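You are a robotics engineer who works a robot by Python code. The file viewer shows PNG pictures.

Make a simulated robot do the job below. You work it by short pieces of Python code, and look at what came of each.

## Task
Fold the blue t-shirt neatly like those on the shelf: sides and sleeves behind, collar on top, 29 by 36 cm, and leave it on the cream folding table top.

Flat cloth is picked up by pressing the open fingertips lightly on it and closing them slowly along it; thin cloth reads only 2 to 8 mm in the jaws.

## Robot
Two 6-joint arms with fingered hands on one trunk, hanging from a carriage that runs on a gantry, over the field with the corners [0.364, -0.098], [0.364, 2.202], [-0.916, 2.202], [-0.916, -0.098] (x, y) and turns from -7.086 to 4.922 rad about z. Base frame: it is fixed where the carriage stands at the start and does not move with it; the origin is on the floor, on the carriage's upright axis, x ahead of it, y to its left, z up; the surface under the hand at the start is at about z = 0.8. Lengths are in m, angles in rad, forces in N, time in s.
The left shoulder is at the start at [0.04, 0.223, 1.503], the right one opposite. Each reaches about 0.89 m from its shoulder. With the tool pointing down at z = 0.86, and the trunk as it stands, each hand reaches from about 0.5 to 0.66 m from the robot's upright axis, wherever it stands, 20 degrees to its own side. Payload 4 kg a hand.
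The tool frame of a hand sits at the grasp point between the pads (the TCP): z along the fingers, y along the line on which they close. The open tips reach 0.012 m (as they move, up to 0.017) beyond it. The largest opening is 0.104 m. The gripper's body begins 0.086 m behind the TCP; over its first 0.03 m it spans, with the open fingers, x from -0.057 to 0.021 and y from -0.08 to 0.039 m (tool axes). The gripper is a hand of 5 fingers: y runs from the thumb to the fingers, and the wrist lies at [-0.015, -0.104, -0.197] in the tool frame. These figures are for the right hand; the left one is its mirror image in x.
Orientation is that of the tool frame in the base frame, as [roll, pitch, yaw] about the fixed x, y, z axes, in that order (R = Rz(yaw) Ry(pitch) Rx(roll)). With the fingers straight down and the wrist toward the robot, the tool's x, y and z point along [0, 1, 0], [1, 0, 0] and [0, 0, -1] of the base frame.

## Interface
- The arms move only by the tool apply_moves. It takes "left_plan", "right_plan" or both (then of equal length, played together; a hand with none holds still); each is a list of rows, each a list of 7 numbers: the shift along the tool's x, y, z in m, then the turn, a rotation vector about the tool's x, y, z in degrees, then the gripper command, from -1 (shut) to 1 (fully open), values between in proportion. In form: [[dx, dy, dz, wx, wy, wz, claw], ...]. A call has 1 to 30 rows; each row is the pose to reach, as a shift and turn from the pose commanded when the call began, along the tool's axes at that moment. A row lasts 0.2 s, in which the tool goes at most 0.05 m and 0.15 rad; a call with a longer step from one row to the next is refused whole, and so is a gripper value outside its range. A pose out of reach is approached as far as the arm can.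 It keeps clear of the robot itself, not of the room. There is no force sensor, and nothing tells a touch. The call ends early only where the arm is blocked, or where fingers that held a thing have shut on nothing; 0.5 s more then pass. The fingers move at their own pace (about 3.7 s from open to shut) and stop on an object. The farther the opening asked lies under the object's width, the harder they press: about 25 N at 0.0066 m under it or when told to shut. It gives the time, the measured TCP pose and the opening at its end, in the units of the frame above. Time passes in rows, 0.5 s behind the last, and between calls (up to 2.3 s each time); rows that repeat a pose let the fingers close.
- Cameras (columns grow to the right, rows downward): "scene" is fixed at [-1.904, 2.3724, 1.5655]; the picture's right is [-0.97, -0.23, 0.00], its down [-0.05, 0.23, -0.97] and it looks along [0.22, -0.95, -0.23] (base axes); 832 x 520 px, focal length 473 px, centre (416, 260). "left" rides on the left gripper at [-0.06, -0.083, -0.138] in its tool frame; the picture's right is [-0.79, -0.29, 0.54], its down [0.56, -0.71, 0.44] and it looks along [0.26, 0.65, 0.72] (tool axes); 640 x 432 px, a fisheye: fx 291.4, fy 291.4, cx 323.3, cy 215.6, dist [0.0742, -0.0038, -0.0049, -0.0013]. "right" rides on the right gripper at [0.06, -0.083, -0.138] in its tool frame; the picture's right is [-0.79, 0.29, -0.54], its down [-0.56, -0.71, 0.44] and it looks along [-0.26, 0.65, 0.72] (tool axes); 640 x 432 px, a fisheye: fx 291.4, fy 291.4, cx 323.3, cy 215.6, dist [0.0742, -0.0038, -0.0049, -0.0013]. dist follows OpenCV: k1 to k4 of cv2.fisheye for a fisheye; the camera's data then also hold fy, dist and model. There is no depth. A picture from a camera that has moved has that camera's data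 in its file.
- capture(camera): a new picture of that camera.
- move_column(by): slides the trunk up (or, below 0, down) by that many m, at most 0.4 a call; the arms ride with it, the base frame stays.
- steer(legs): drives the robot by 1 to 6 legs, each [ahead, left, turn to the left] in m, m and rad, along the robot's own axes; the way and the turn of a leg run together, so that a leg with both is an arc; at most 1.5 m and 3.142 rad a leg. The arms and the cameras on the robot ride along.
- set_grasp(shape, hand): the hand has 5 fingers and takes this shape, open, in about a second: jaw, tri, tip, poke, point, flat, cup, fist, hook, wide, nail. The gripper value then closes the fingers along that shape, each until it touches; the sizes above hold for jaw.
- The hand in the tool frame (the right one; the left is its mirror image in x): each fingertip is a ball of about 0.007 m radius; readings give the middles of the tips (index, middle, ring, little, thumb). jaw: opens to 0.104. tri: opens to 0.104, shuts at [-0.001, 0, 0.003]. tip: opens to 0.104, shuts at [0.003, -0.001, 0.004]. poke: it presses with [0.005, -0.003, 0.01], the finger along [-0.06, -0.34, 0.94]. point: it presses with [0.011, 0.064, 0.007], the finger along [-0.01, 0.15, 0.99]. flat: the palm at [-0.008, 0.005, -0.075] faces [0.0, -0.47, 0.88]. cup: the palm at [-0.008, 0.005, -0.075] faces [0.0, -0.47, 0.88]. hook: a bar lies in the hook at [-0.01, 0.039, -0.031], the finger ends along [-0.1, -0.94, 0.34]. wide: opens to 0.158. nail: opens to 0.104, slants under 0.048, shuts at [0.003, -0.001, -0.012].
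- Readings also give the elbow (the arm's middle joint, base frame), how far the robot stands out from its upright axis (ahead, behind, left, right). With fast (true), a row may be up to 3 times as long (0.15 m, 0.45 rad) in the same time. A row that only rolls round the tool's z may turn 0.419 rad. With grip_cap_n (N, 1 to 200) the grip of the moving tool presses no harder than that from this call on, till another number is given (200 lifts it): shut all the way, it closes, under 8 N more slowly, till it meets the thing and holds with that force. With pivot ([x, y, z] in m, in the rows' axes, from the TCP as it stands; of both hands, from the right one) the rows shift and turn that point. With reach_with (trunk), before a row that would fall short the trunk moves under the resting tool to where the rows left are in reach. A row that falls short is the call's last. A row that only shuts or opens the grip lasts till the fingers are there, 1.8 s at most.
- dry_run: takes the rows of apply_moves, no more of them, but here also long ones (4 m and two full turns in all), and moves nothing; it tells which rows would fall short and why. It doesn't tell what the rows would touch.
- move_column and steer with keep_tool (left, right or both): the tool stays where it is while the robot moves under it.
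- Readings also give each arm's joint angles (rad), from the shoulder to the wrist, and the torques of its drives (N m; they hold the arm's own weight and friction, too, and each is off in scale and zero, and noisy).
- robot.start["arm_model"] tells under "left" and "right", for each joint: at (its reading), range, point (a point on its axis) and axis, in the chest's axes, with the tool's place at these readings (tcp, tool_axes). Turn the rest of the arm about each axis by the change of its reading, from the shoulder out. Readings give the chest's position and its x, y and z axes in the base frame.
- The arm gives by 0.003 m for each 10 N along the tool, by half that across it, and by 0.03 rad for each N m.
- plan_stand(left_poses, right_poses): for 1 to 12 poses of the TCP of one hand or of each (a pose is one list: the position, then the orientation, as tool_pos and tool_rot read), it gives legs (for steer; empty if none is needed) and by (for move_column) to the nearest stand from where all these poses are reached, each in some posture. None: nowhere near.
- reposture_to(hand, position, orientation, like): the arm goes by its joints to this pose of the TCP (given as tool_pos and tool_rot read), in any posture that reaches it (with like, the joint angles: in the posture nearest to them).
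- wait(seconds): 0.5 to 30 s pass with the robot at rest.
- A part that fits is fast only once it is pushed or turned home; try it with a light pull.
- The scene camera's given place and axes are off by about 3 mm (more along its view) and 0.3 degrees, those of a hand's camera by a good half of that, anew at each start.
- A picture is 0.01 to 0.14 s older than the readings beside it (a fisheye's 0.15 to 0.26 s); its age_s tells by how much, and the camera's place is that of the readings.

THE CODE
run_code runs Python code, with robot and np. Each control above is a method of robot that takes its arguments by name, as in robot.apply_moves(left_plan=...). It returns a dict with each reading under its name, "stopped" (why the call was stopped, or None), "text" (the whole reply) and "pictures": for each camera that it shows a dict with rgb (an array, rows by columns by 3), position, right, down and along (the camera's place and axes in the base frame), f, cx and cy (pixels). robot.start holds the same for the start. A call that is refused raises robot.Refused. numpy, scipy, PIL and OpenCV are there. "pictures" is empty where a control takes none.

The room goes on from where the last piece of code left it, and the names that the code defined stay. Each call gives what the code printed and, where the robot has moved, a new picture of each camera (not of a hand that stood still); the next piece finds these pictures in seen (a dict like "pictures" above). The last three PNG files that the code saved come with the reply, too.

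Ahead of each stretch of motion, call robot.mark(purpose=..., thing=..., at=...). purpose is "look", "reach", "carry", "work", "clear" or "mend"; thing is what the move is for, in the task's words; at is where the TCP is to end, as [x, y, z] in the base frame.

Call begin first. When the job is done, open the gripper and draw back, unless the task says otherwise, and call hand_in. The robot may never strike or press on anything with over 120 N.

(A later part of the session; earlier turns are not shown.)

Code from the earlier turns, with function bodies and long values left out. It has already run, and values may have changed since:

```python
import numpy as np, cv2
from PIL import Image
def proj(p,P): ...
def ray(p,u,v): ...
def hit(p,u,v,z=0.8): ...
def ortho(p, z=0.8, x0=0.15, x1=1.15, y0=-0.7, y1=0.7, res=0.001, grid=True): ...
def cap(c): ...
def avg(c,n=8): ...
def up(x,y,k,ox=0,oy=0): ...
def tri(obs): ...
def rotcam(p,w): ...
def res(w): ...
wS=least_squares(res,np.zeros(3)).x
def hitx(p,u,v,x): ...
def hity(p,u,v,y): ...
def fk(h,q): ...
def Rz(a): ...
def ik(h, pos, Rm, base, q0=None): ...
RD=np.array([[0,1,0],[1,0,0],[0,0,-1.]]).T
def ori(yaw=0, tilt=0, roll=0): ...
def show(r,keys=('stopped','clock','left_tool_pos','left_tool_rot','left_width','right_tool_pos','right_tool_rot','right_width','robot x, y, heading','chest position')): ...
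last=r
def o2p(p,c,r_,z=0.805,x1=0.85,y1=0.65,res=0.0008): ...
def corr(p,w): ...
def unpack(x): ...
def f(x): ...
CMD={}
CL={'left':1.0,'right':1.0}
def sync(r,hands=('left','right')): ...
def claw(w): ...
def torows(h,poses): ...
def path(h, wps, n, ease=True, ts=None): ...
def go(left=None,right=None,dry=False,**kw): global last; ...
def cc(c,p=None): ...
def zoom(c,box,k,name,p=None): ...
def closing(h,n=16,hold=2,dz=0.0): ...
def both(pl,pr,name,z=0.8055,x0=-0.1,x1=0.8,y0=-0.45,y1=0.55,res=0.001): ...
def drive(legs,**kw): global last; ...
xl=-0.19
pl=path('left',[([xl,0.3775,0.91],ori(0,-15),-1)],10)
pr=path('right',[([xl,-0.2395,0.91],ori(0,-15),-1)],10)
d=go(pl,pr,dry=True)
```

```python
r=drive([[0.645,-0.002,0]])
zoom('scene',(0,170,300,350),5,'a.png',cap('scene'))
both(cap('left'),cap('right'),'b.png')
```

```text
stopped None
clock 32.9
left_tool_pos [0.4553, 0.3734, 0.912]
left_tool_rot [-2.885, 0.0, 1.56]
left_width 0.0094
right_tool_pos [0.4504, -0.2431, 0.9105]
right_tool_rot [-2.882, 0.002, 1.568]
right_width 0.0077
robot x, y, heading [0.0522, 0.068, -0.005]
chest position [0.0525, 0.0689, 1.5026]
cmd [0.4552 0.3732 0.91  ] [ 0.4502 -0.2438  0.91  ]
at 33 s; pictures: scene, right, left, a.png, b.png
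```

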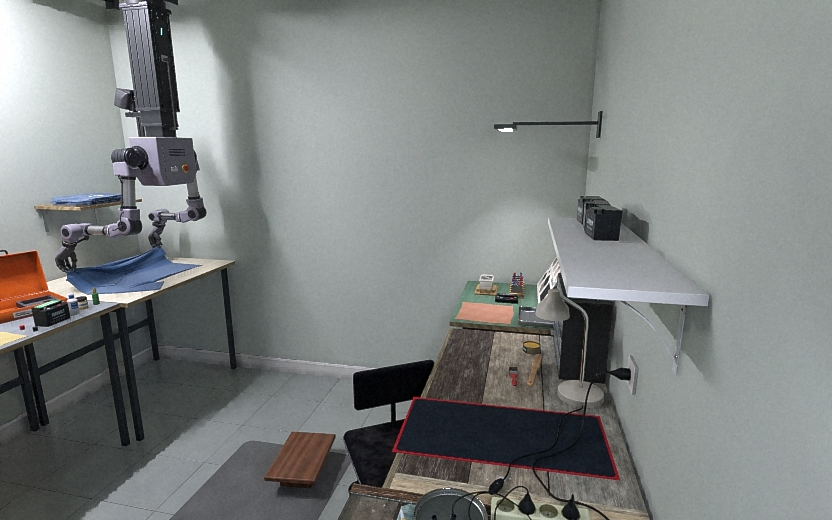

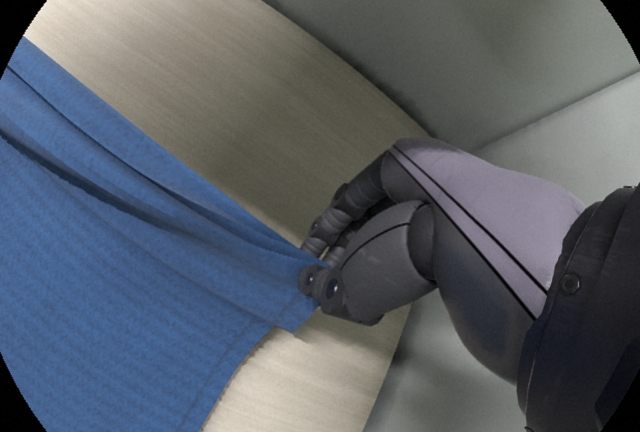

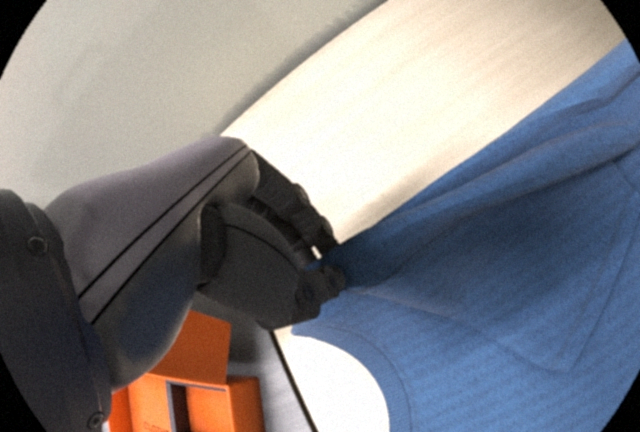

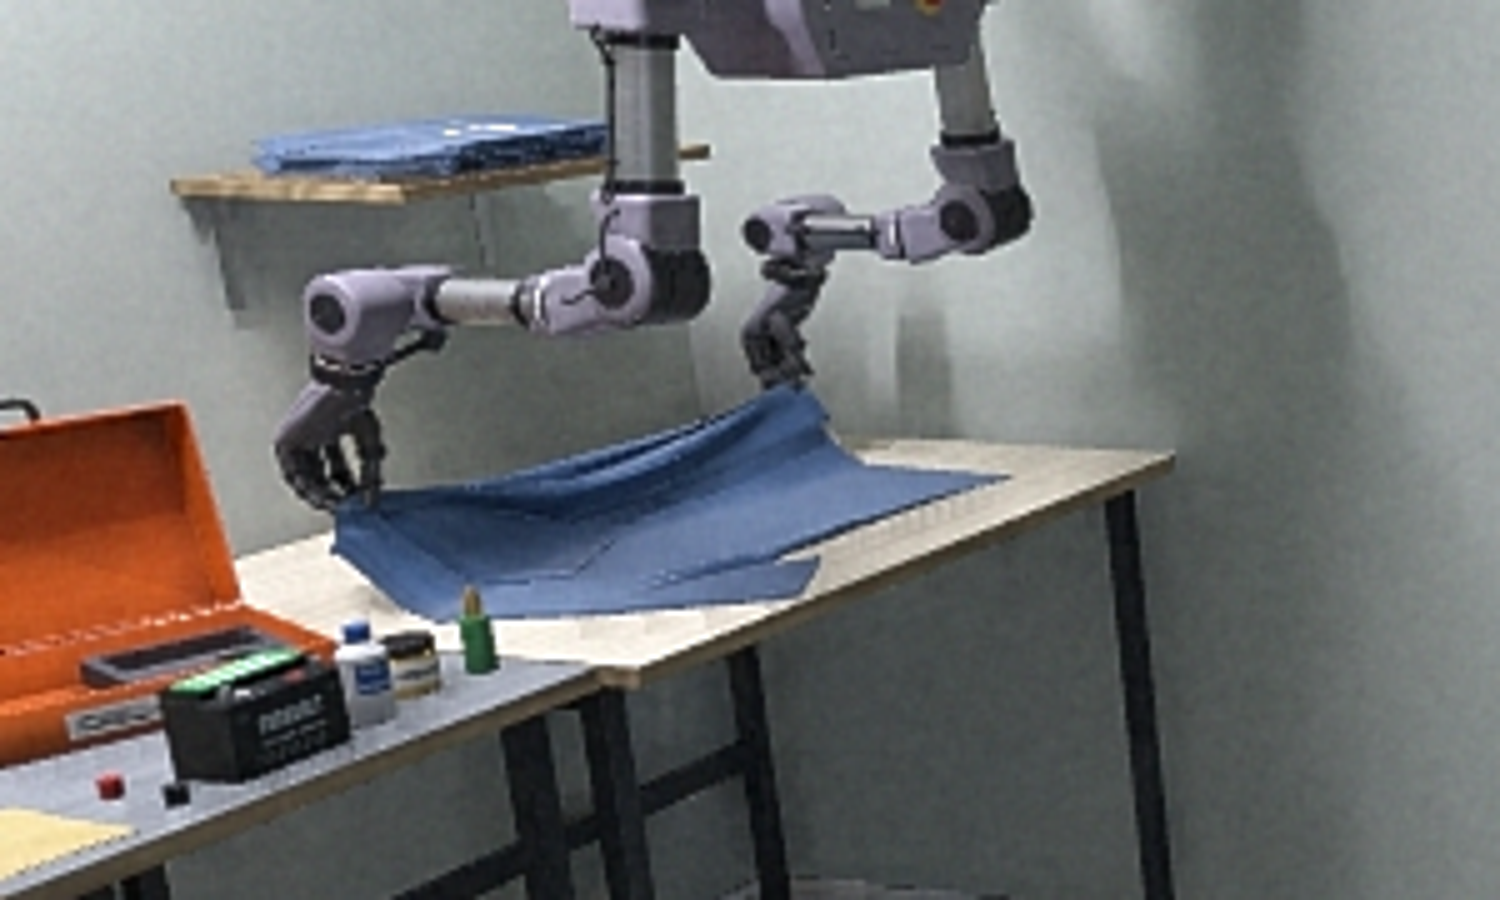

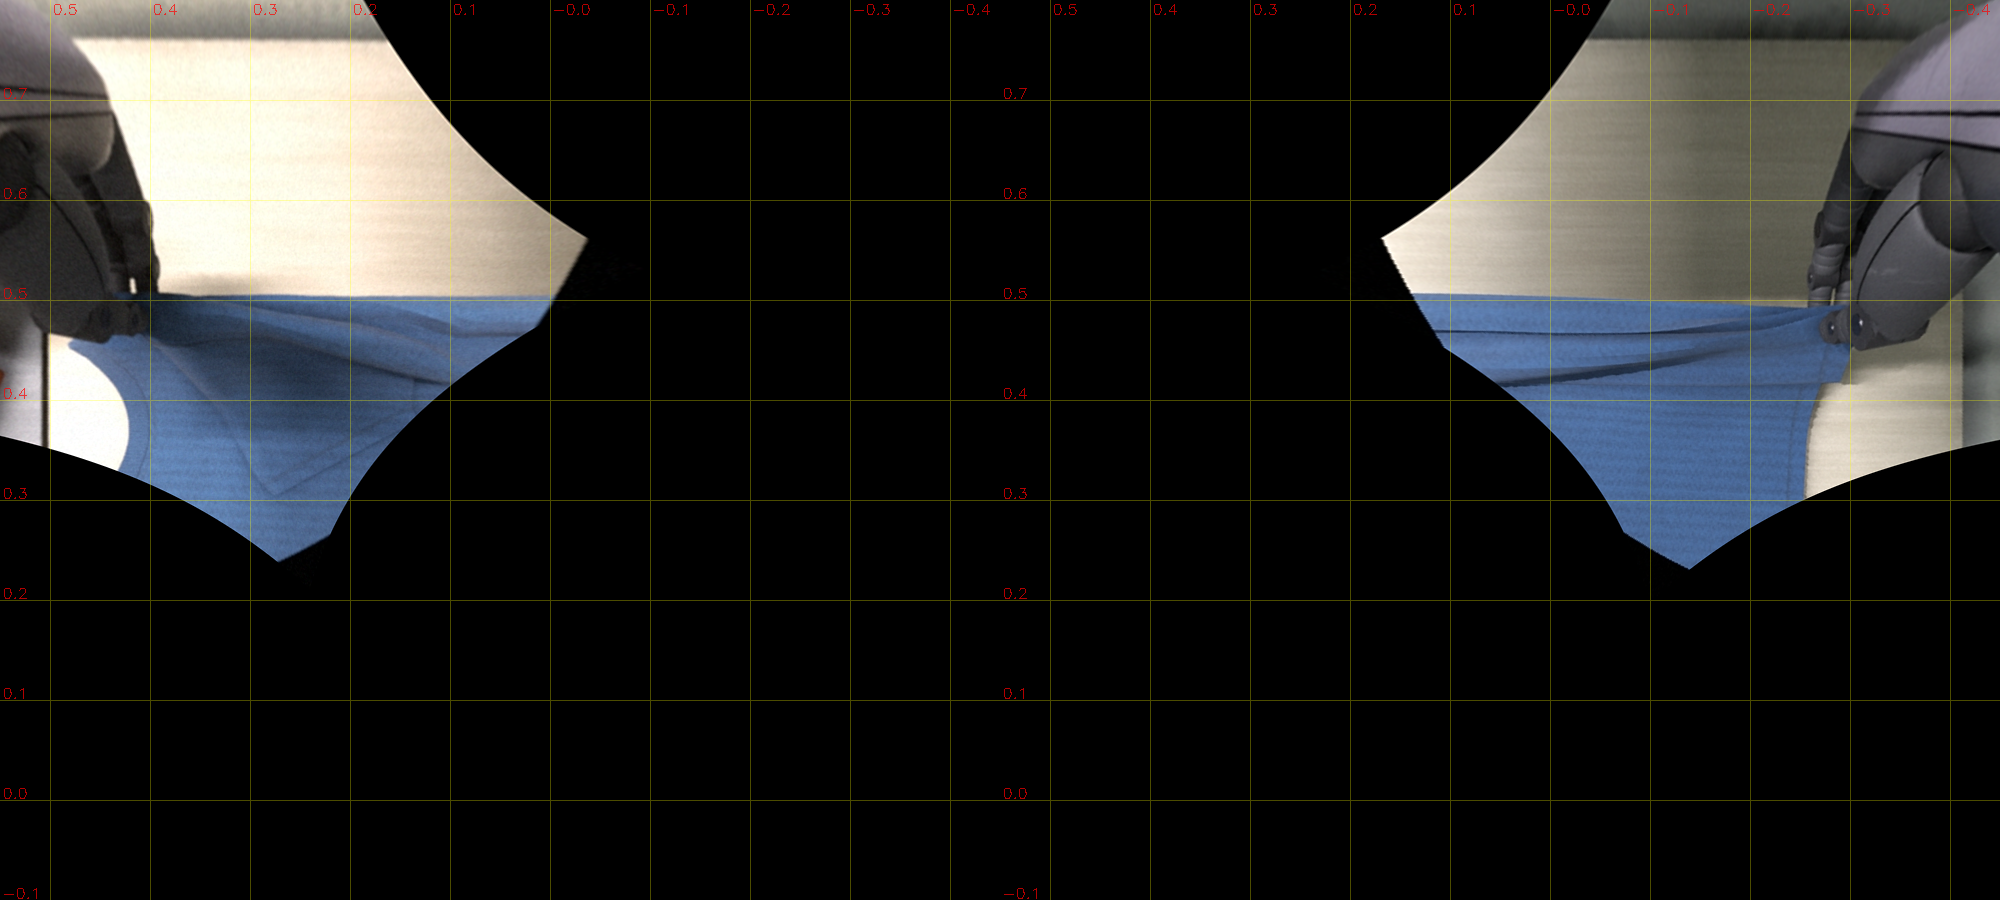

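```python
pl=path('left',[([0.488,0.3735,0.86],ori(0,-24),-1),([0.502,0.3735,0.826],ori(0,-30),-1)],7)
pr=path('right',[([0.488,-0.2435,0.86],ori(0,-24),-1),([0.502,-0.2435,0.826],ori(0,-30),-1)],7)
d=go(pl,pr,dry=True)
if 'every row is in reach' in d['text']:
    r=go(pl,pr)
    zoom('scene',(20,200,260,330),6,'a.png',cap('scene'))
    both(cap('left'),cap('right'),'b.png',x0=0.2,x1=0.7,res=0.001)
```

```text
every row is in reach
left fingertips at the last pose, as now bent (base frame): [[0.511, 0.367, 0.818], [0.511, 0.384, 0.82], [0.509, 0.401, 0.823], [0.515, 0.419, 0.835], [0.498, 0.373, 0.83]]
right fingertips at the last pose, as now bent (base frame): [[0.511, -0.236, 0.816], [0.511, -0.253, 0.816], [0.507, -0.269, 0.822], [0.515, -0.288, 0.833], [0.497, -0.242, 0.828]]
stopped None
clock 36.0
left_tool_pos [0.5025, 0.3736, 0.8282]
left_tool_rot [-2.623, -0.003, 1.567]
left_width 0.0055
right_tool_pos [0.5015, -0.2425, 0.8263]
right_tool_rot [-2.625, 0.0, 1.574]
right_width 0.0076
robot x, y, heading [0.0518, 0.068, -0.005]
chest position [0.0517, 0.0689, 1.5026]
left cmd [0.502  0.3735 0.826 ] tips [[-0.0064, 0.0138, 0.0036], [0.0094, 0.011, 0.0033], [0.026, 0.0083, 0.0011], [0.0452, 0.0074, -0.0125], [-0.001, -0.0043, 0.0012]] tq [19.87, 0.59, -0.13, 6.89, -0.79, 0.12, 0.08] q [0.333, 0.063, 0.0, 0.878, 0.066, -1.086, -0.044]
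right cmd [ 0.502  -0.2435  0.826 ] tips [[0.006, 0.0125, 0.0037], [-0.0102, 0.012, 0.0042], [-0.0255, 0.0073, 0.001], [-0.0447, 0.0082, -0.0124], [0.0009, -0.005, 0.0015]] tq [13.73, 2.15, -0.21, 6.04, -0.87, 0.21, 0.04] q [0.344, 0.068, 0.0, 0.855, 0.079, -1.073, -0.059]
at 36 s; pictures: scene, right, left, a.png, b.png
```

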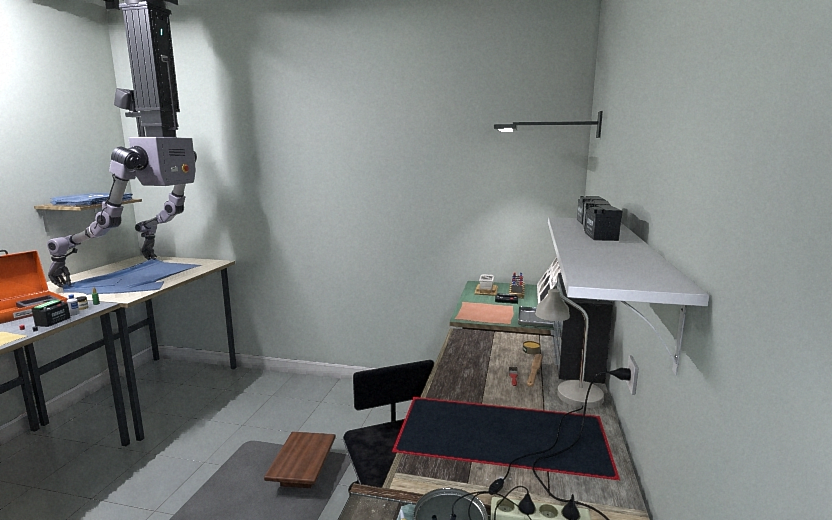

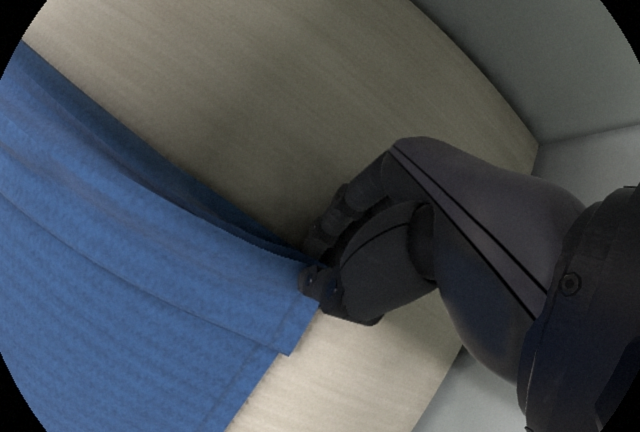

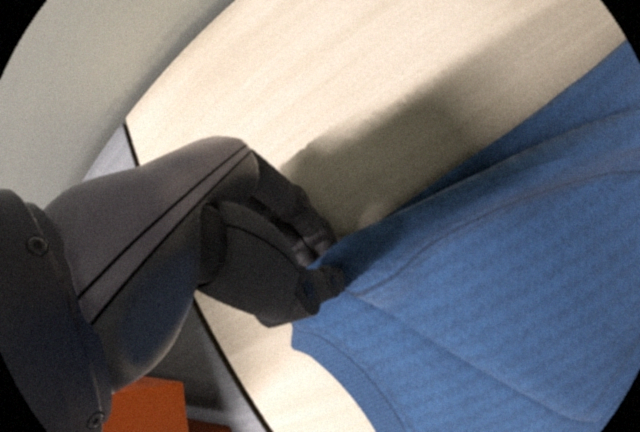

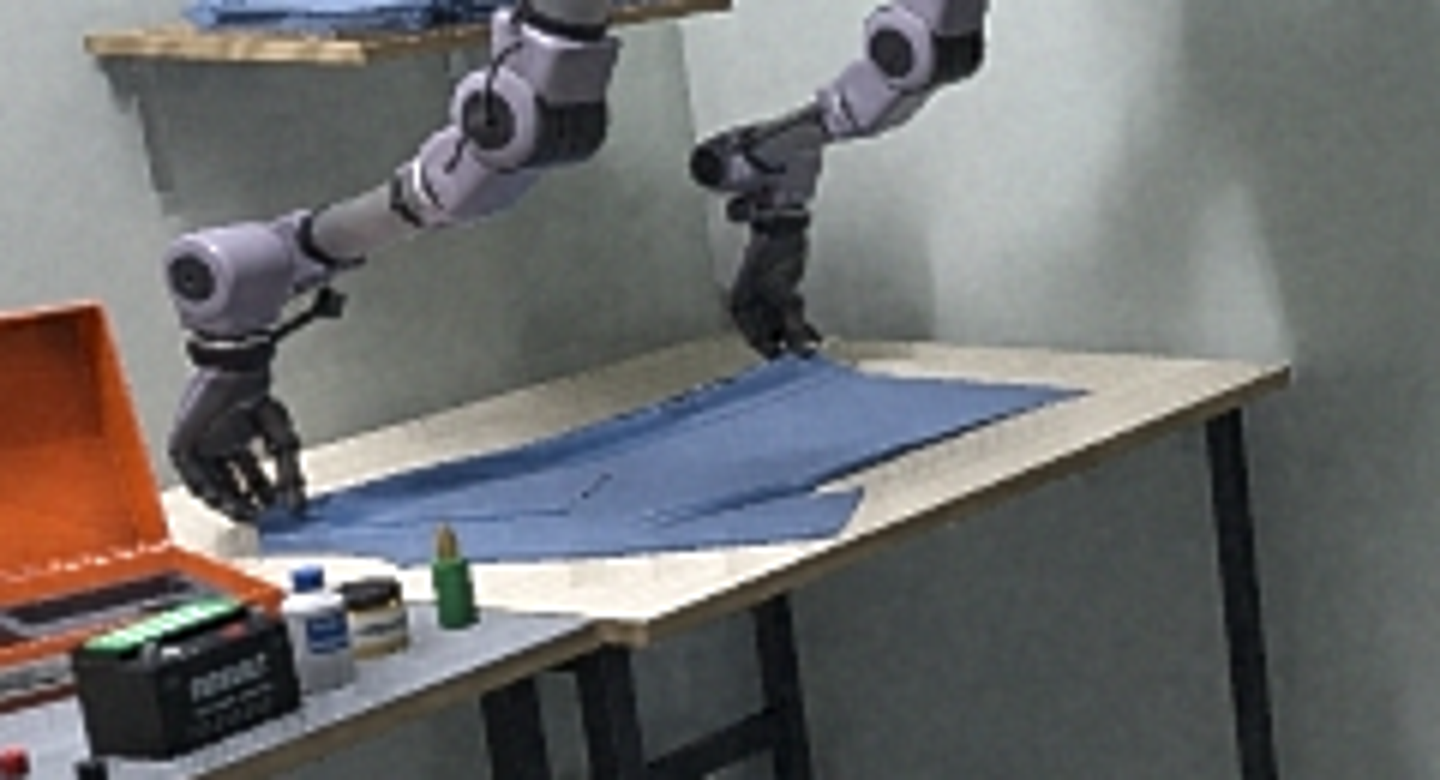

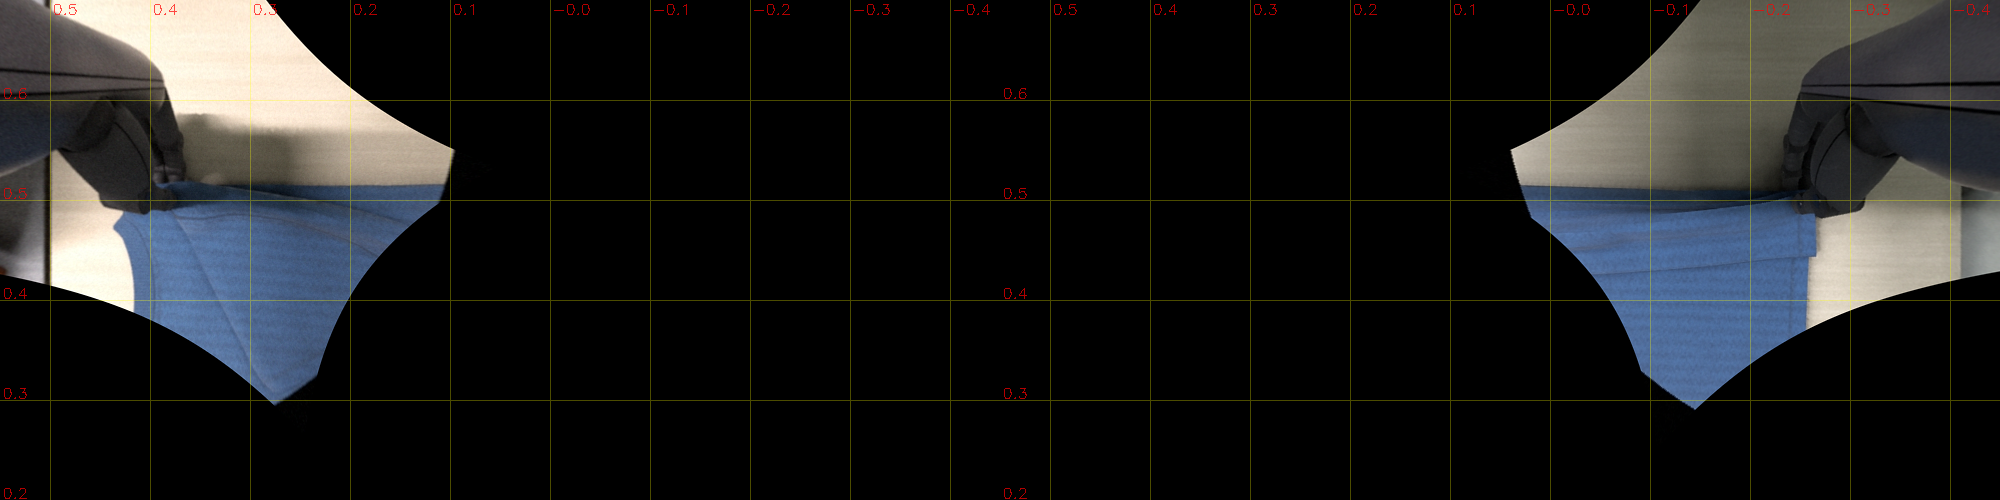

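```python
def rel(h,y):
    a=[(np.array([0.502+0.018*t,y,0.826+0.005*t]),ori(0,-30),claw(0.005+0.045*t)) for t in np.arange(1,9)/8]
    sv=(CMD[h],CL[h]); CMD[h]=a[-1][:2]; CL[h]=a[-1][2]
    b=path(h,[([0.53,y,0.875],ori(0,-28),claw(0.055)),([0.47,y,0.94],ori(0,-20),claw(0.06))],7)
    CMD[h],CL[h]=sv
    return a+b
pl=rel('left',0.3735); pr=rel('right',-0.2435)
d=go(pl,pr,dry=True)
if 'every row is in reach' in d['text']:
    robot.mark(purpose="clear",thing="blue t-shirt",at=[0.47,0.3735,0.94])
    r=go(pl,pr)
    zoom('scene',(20,200,260,330),6,'a.png',cap('scene'))
    both(cap('left'),cap('right'),'b.png',x0=0.1,x1=0.7,res=0.001,z=0.808)
```

```text
every row is in reach
left fingertips at the last pose, as now bent (base frame): [[0.48, 0.367, 0.934], [0.478, 0.384, 0.934], [0.477, 0.4, 0.938], [0.48, 0.419, 0.951], [0.465, 0.373, 0.942]]
right fingertips at the last pose, as now bent (base frame): [[0.479, -0.236, 0.932], [0.48, -0.253, 0.933], [0.476, -0.269, 0.937], [0.481, -0.288, 0.949], [0.464, -0.242, 0.941]]
stopped None
clock 39.5
left_tool_pos [0.4696, 0.3739, 0.9421]
left_tool_rot [-2.798, 0.003, 1.569]
left_width 0.058
right_tool_pos [0.4689, -0.2426, 0.9406]
right_tool_rot [-2.793, 0.0, 1.574]
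right_width 0.0598
robot x, y, heading [0.0518, 0.068, -0.005]
chest position [0.0517, 0.0689, 1.5026]
left cmd [0.47   0.3735 0.94  ] tips [[-0.0095, 0.0355, 0.0044], [0.0103, 0.0371, 0.004], [0.0289, 0.0366, -0.0002], [0.0513, 0.0373, -0.0117], [-0.0002, -0.0371, 0.0028]] tq [14.12, 0.4, -0.21, 7.89, -0.61, 0.21, 0.11] q [0.01, 0.106, 0.0, 1.665, 0.106, -1.374, 0.012]
right cmd [ 0.47   -0.2435  0.94  ] tips [[0.009, 0.0369, 0.004], [-0.0098, 0.0367, 0.0037], [-0.029, 0.0368, 0.0009], [-0.0506, 0.0371, -0.0114], [-0.0007, -0.0384, 0.003]] tq [10.28, 3.1, -0.24, 6.42, -0.74, 0.3, 0.02] q [0.019, 0.113, 0.0, 1.649, 0.115, -1.374, 0.002]
at 40 s; pictures: scene, right, left, a.png, b.png
```

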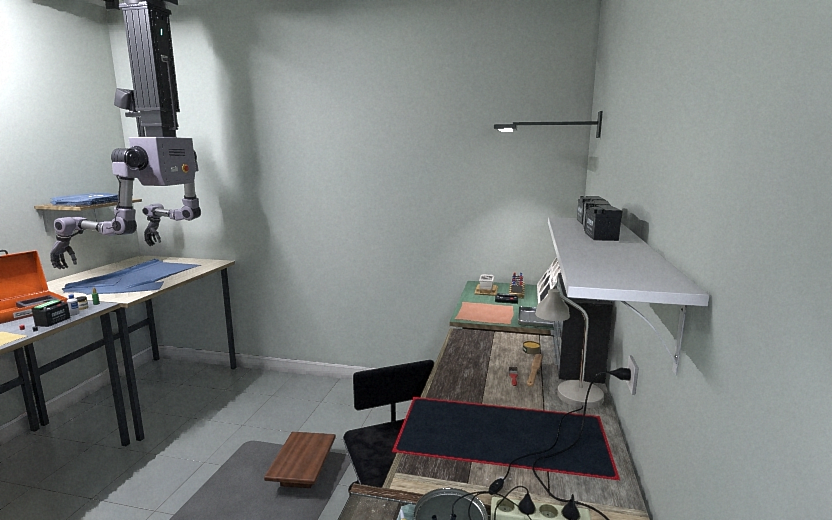

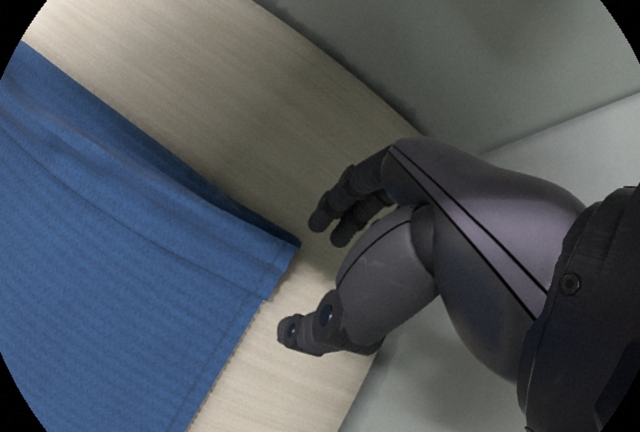

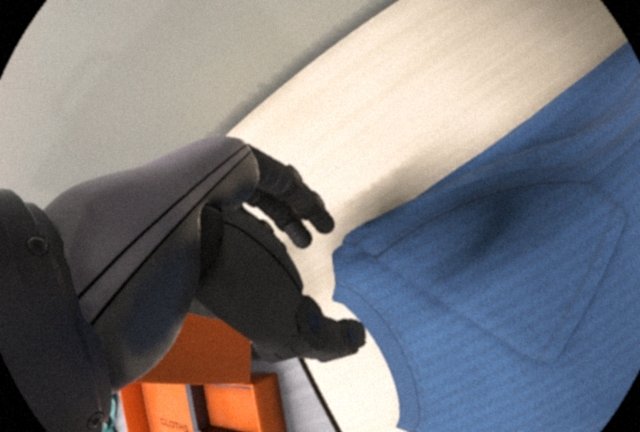

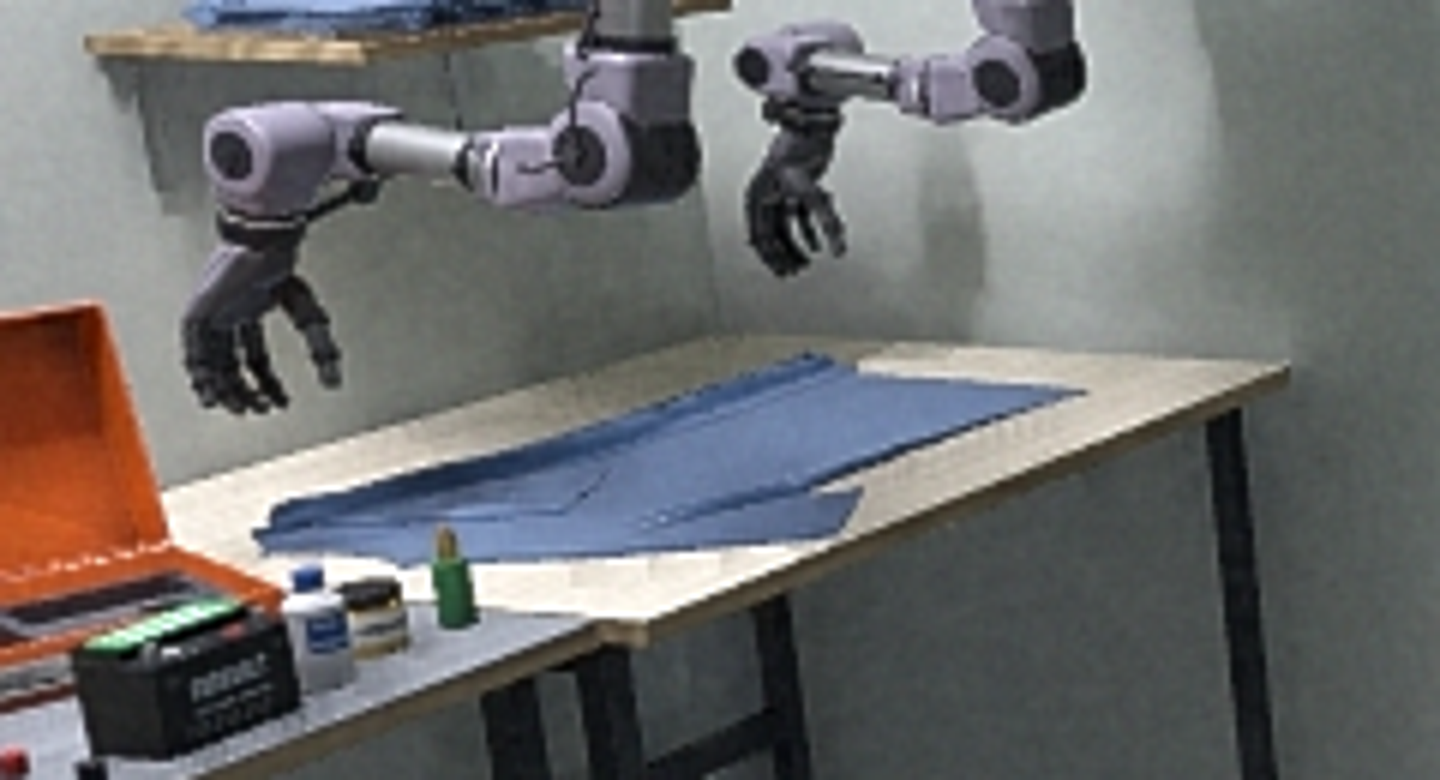

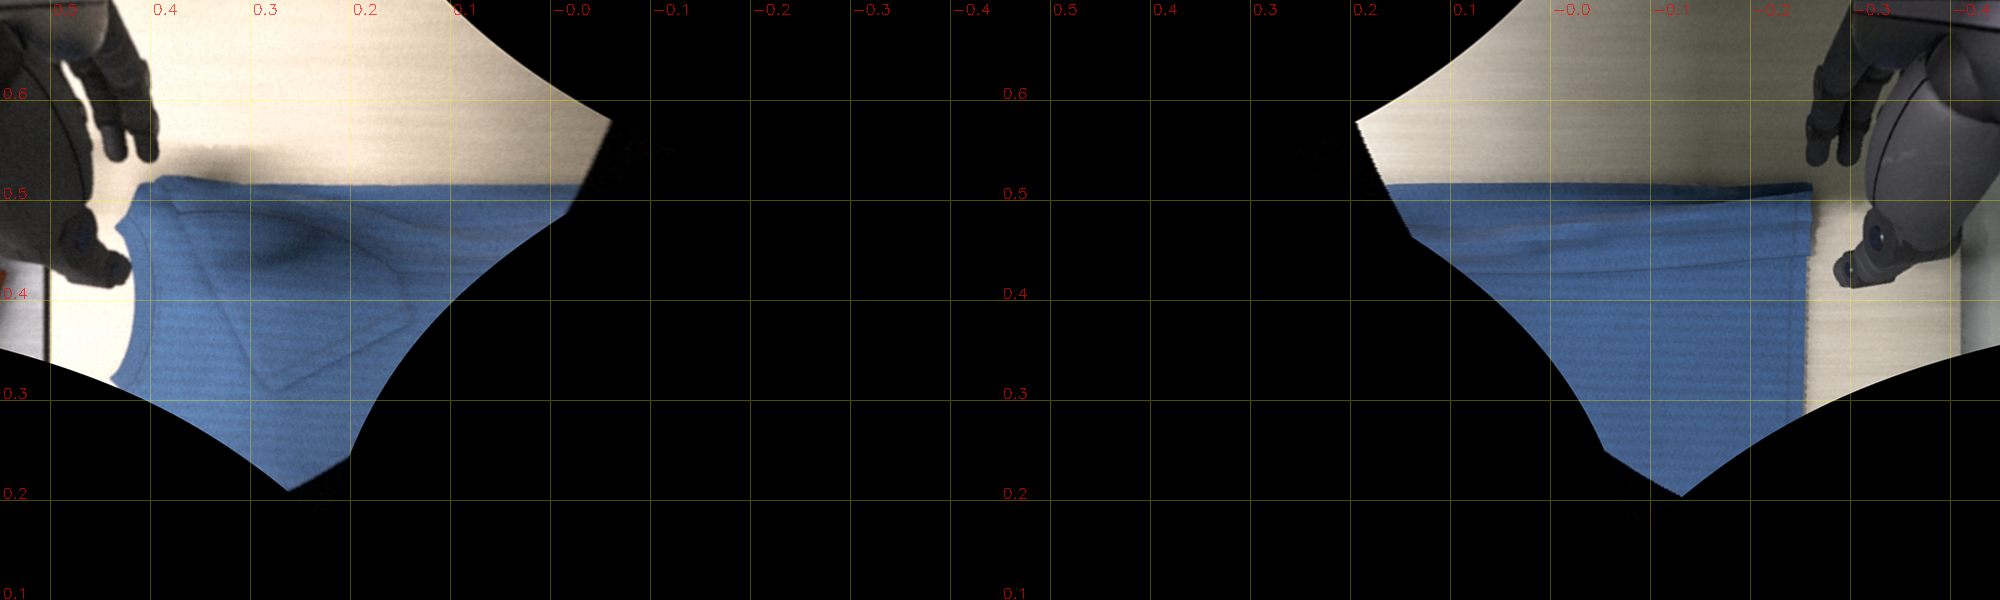

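```python
C={c:avg(c,6) for c in ['scene','left','right']}
def enh(a,lo=None,hi=None):
    g=a.astype(float); m=(g[...,2]>g[...,0]*1.25)
    l,h=np.percentile(g[...,2][m],[1,99.5]); k=np.clip((g[...,2]-l)/(h-l),0,1)
    o=g.copy(); o[m]=(np.stack([k*200,k*220,k*215+40],-1))[m]; return o.astype(np.uint8)
def orth(c,p,name,z=0.808,x0=0.2,x1=0.6,y0=-0.3,y1=0.5,res=0.0005,e=True):
    o=ortho(cc(c,p),z,x0,x1,y0,y1,res,grid=False)
    if e: o=enh(o)
    o=np.ascontiguousarray(o)
    for x in np.arange(np.ceil(x0*20)/20,x1,0.05):
        r_=int(round((x1-x)/res)); cv2.putText(o,'%.2f'%x,(2,r_-2),0,0.5,(255,0,0),1)
        for y in np.arange(np.ceil(y0*20)/20,y1,0.05):
            c_=int(round((y1-y)/res)); cv2.drawMarker(o,(c_,r_),(255,200,0),0,7,1)
    for y in np.arange(np.ceil(y0*20)/20,y1,0.05): cv2.putText(o,'%.2f'%y,(int(round((y1-y)/res))+2,14),0,0.5,(255,0,0),1)
    if name: Image.fromarray(o).save(name)
    return o
a=orth('left',C['left'],None); b=orth('right',C['right'],None)
Image.fromarray(np.vstack([a,b])).save('a.png')
Image.fromarray(enh(C['right']['rgb'][130:330,110:340])).resize((1380,1200),Image.BICUBIC).save('b.png')
zoom('scene',(55,250,205,305),10,'c.png',C['scene'])
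```

```text
at 40 s; pictures: a.png, b.png, c.png
```

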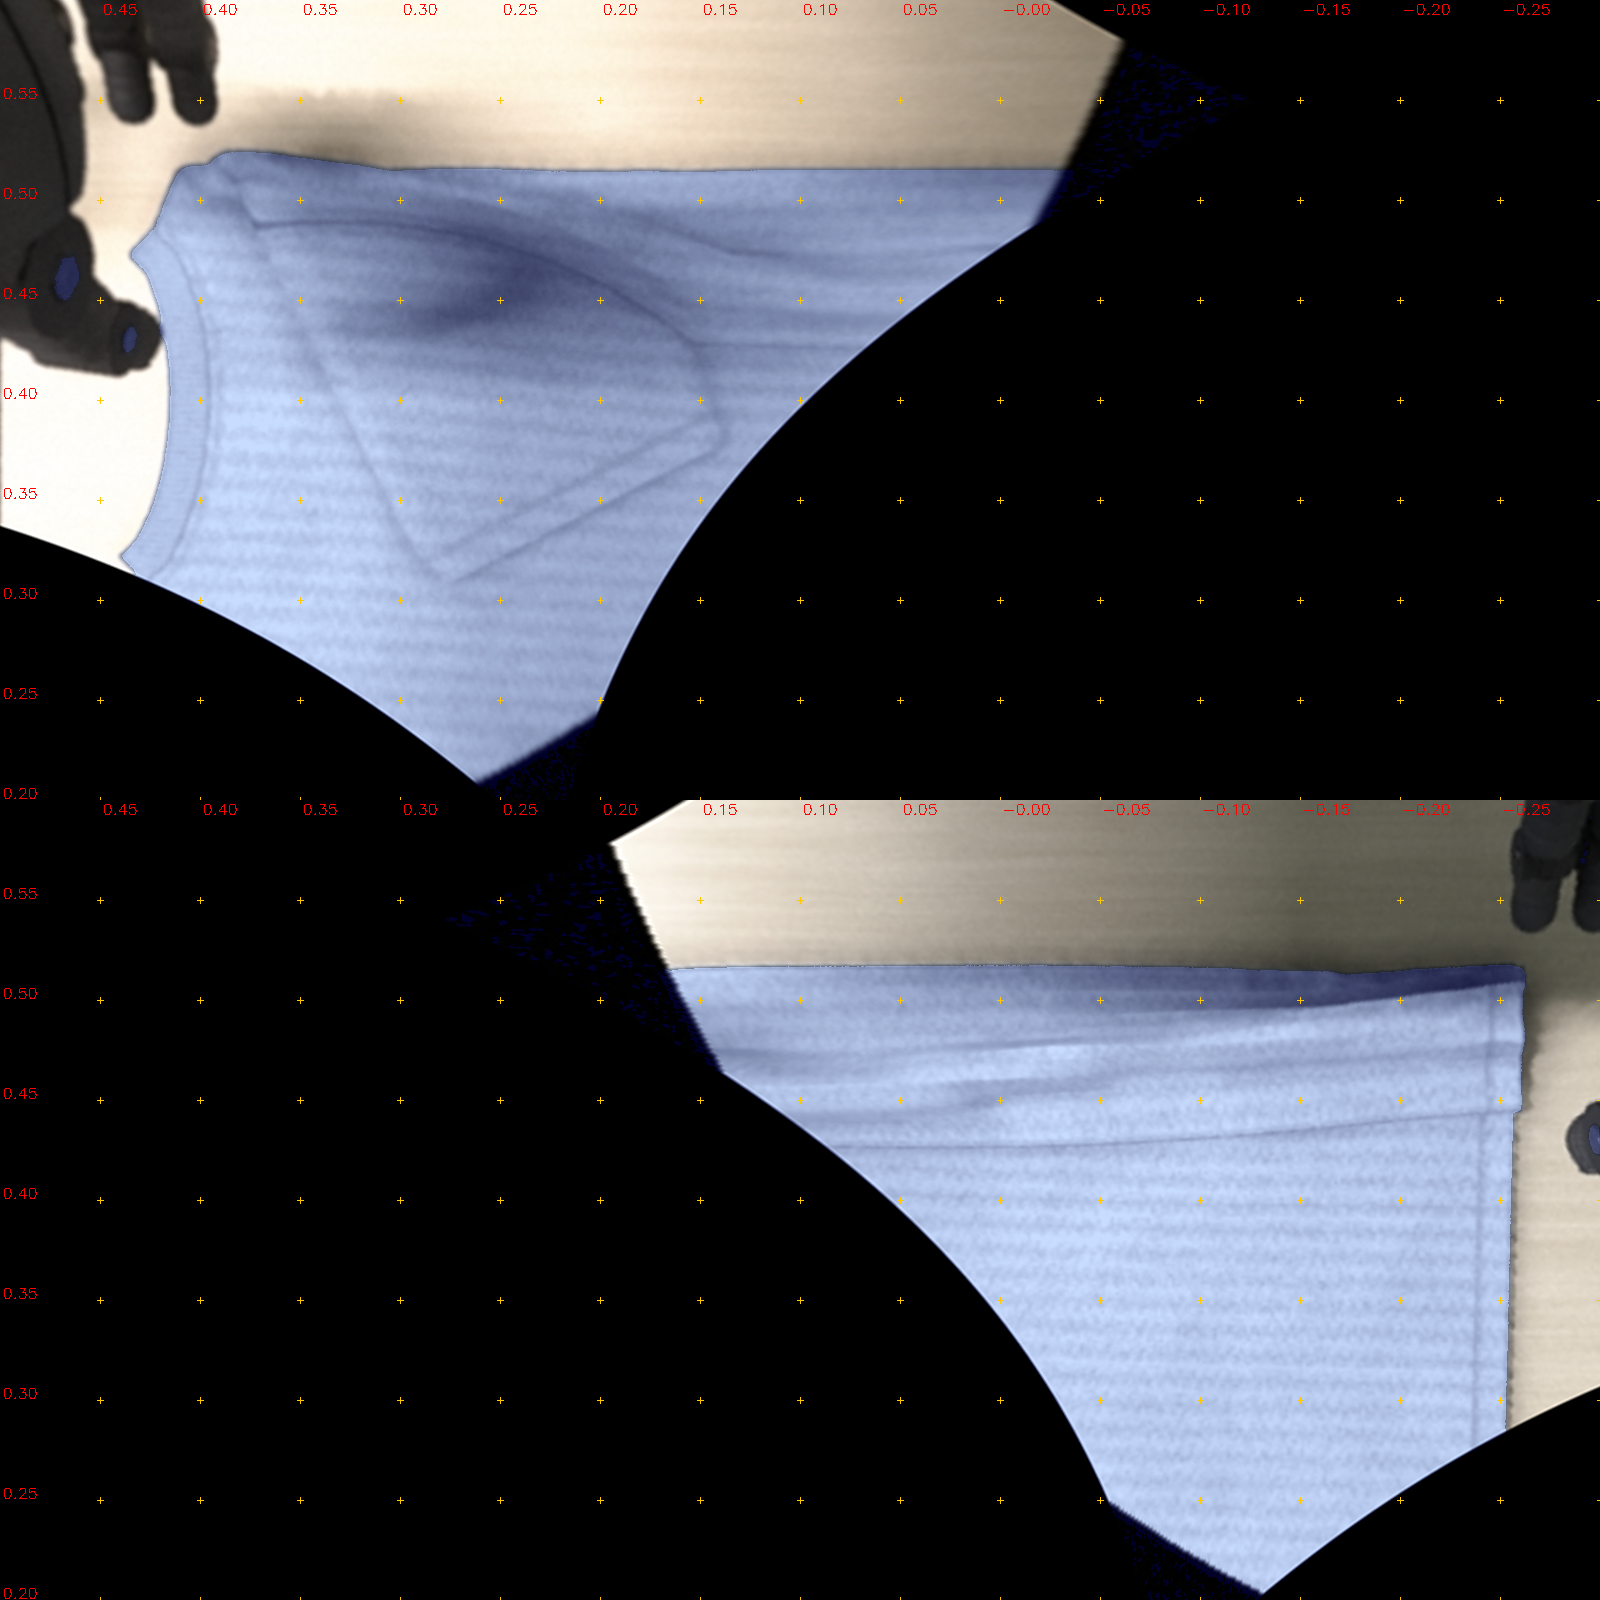

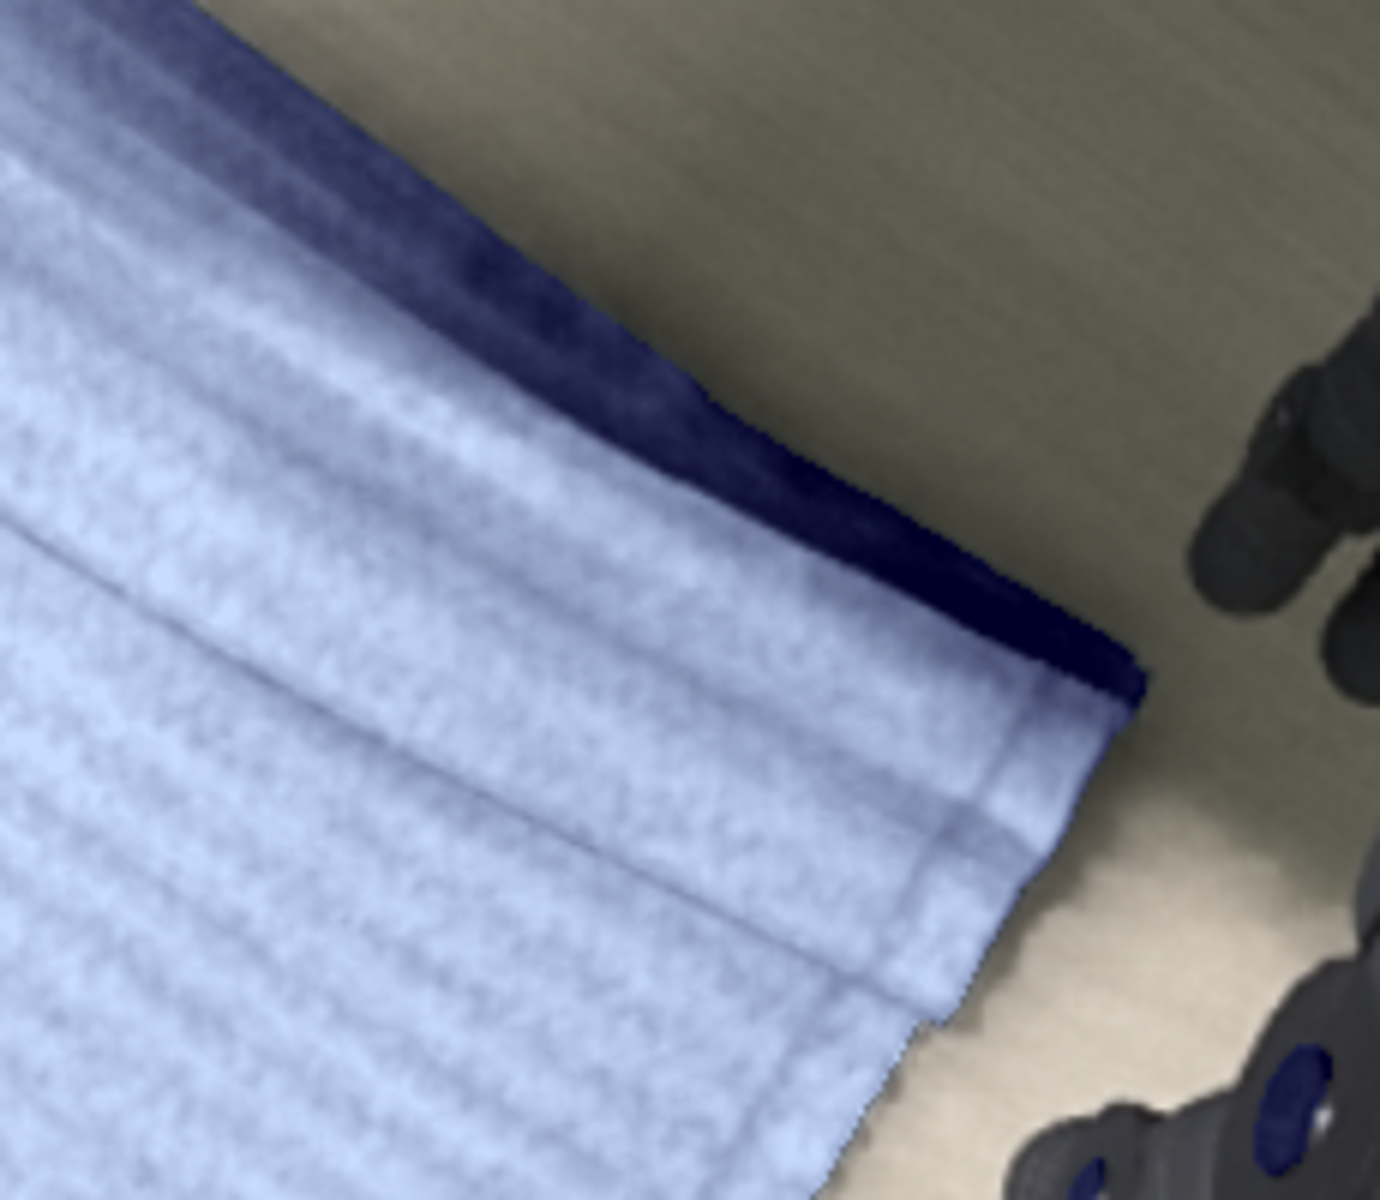

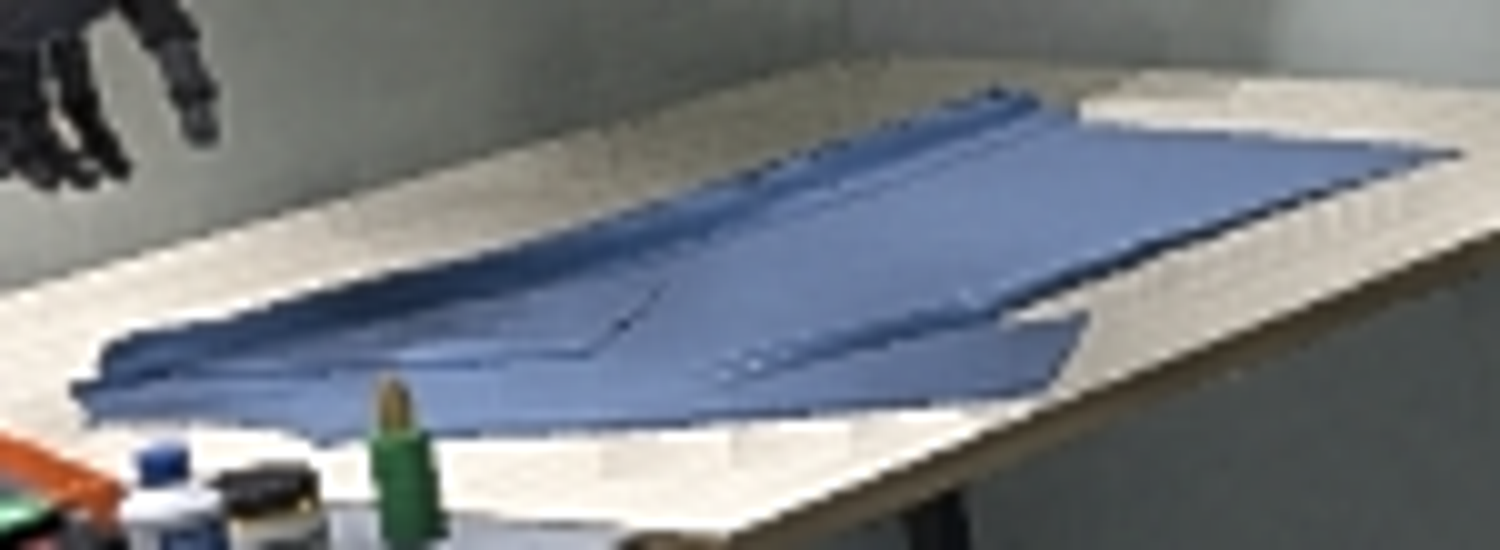

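```python
Sc=rotcam(C['scene'],wS)
U=lambda x,y: up(x,y,10,55,250)
for n,uv in [('hem near',U(1465,153)),('armpit near',U(1000,320)),('slv lo',U(1090,316)),('slv tip',U(1048,385)),('neck far',U(70,385)),('neck near',U(315,443)),('flap hem',U(1078,122)),('far slv tip',U(590,355))]:
    print(n,hit(Sc,*uv,0.806).round(3))
for n,uv in [('roll collar',U(125,336)),('',U(250,312)),('',U(400,280)),('',U(550,243)),('',U(700,190)),('',U(850,140)),('roll hem',U(1000,90))]:
    print(n,hitx(Sc,*uv,0.50).round(3),hitx(Sc,*uv,0.48).round(3))
Image.fromarray(ortho(Sc,z=0.806,x0=-0.05,x1=0.7,y0=-0.45,y1=0.55,res=0.0008)).save('a.png')
```

```text
hem near [ 0.146 -0.252  0.806]
armpit near [0.148 0.155 0.806]
slv lo [0.104 0.136 0.806]
slv tip [0.026 0.259 0.806]
neck far [0.546 0.382 0.806]
neck near [0.324 0.437 0.806]
flap hem [ 0.455 -0.266  0.806]
far slv tip [0.318 0.268 0.806]
roll collar [0.5   0.384 0.838] [0.48  0.401 0.844]
 [0.5  0.31 0.83] [0.48  0.327 0.837]
 [0.5   0.214 0.823] [0.48  0.232 0.829]
 [0.5   0.112 0.818] [0.48  0.13  0.824]
 [ 0.5   -0.001  0.823] [0.48  0.019 0.829]
 [ 0.5   -0.121  0.826] [ 0.48  -0.101  0.832]
roll hem [ 0.5   -0.252  0.829] [ 0.48  -0.23   0.835]
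at 40 s; pictures: a.png
```

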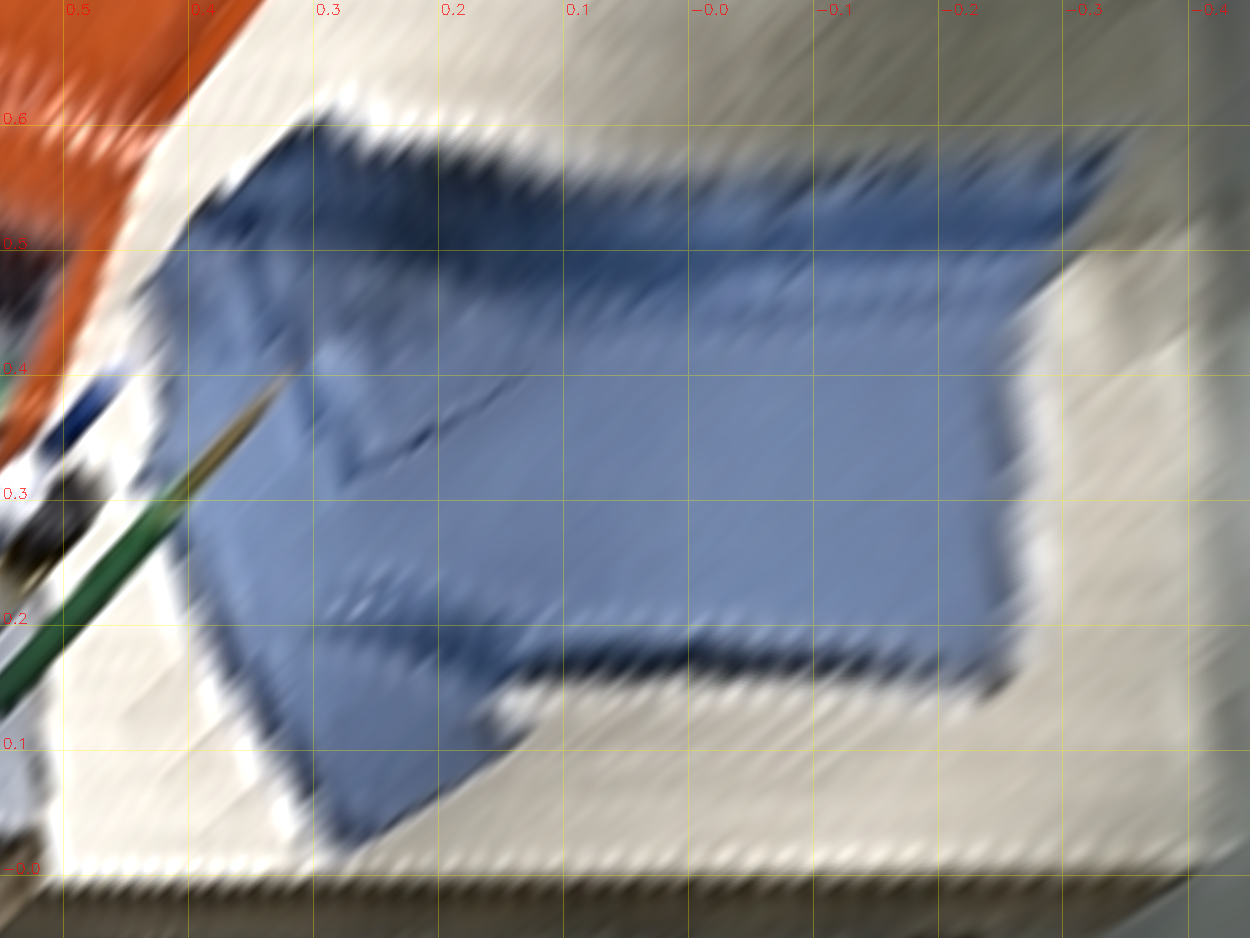

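```python
for cz in (1.503,1.44,1.42):
    for tilt,x,z in ((-25,0.503,0.82),(-40,0.54,0.823),(-45,0.55,0.826),(-50,0.55,0.828)):
        q,e,P=ik('left',[x,0.35,z],ori(0,tilt),[0.052,0.069,0,cz]); print(cz,tilt,round(e,4),q.round(2),'elbow',P[3].round(2),'wrist',P[5].round(2))
```

```text
1.503 -25 0.0 [ 0.27  0.02  0.    0.94  0.02 -1.   -0.01] elbow [0.21 0.3  1.18] wrist [0.49 0.37 1.04]
1.503 -40 0.0159 [ 0.72  0.01  0.    0.19  0.   -0.91 -0.01] elbow [0.34 0.3  1.26] wrist [0.57 0.36 1.05]
1.503 -45 0.0316 [ 0.74  0.01  0.    0.18 -0.01 -0.96  0.  ] elbow [0.35 0.3  1.27] wrist [0.58 0.36 1.06]
1.503 -50 0.0427 [ 0.75  0.01  0.    0.18 -0.01 -1.01  0.01] elbow [0.35 0.29 1.27] wrist [0.58 0.36 1.07]
1.44 -25 0.0 [ 0.2   0.02  0.    1.26  0.02 -1.25 -0.01] elbow [0.19 0.3  1.11] wrist [0.49 0.37 1.04]
1.44 -40 0.0 [ 0.57  0.02  0.    0.68  0.01 -1.3  -0.01] elbow [0.3  0.3  1.17] wrist [0.59 0.37 1.04]
1.44 -45 0.0031 [ 0.83  0.02  0.    0.19  0.01 -1.14 -0.02] elbow [0.37 0.3  1.23] wrist [0.61 0.36 1.04]
1.44 -50 0.0149 [ 0.84  0.01  0.    0.19  0.   -1.19 -0.01] elbow [0.37 0.3  1.23] wrist [0.61 0.36 1.05]
1.42 -25 0.0 [ 0.18  0.02  0.    1.34  0.02 -1.32 -0.01] elbow [0.18 0.3  1.09] wrist [0.49 0.37 1.04]
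1.42 -40 0.0 [ 0.53  0.02  0.    0.81  0.02 -1.4  -0.01] elbow [0.29 0.3  1.14] wrist [0.59 0.37 1.04]
1.42 -45 0.0 [ 0.71  0.02  0.    0.49  0.01 -1.34 -0.02] elbow [0.34 0.3  1.18] wrist [0.62 0.37 1.04]
1.42 -50 0.0069 [ 0.86  0.01  0.    0.19  0.   -1.25 -0.01] elbow [0.37 0.3  1.22] wrist [0.63 0.36 1.04]
at 40 s; pictures: none, as the robot has not moved
```

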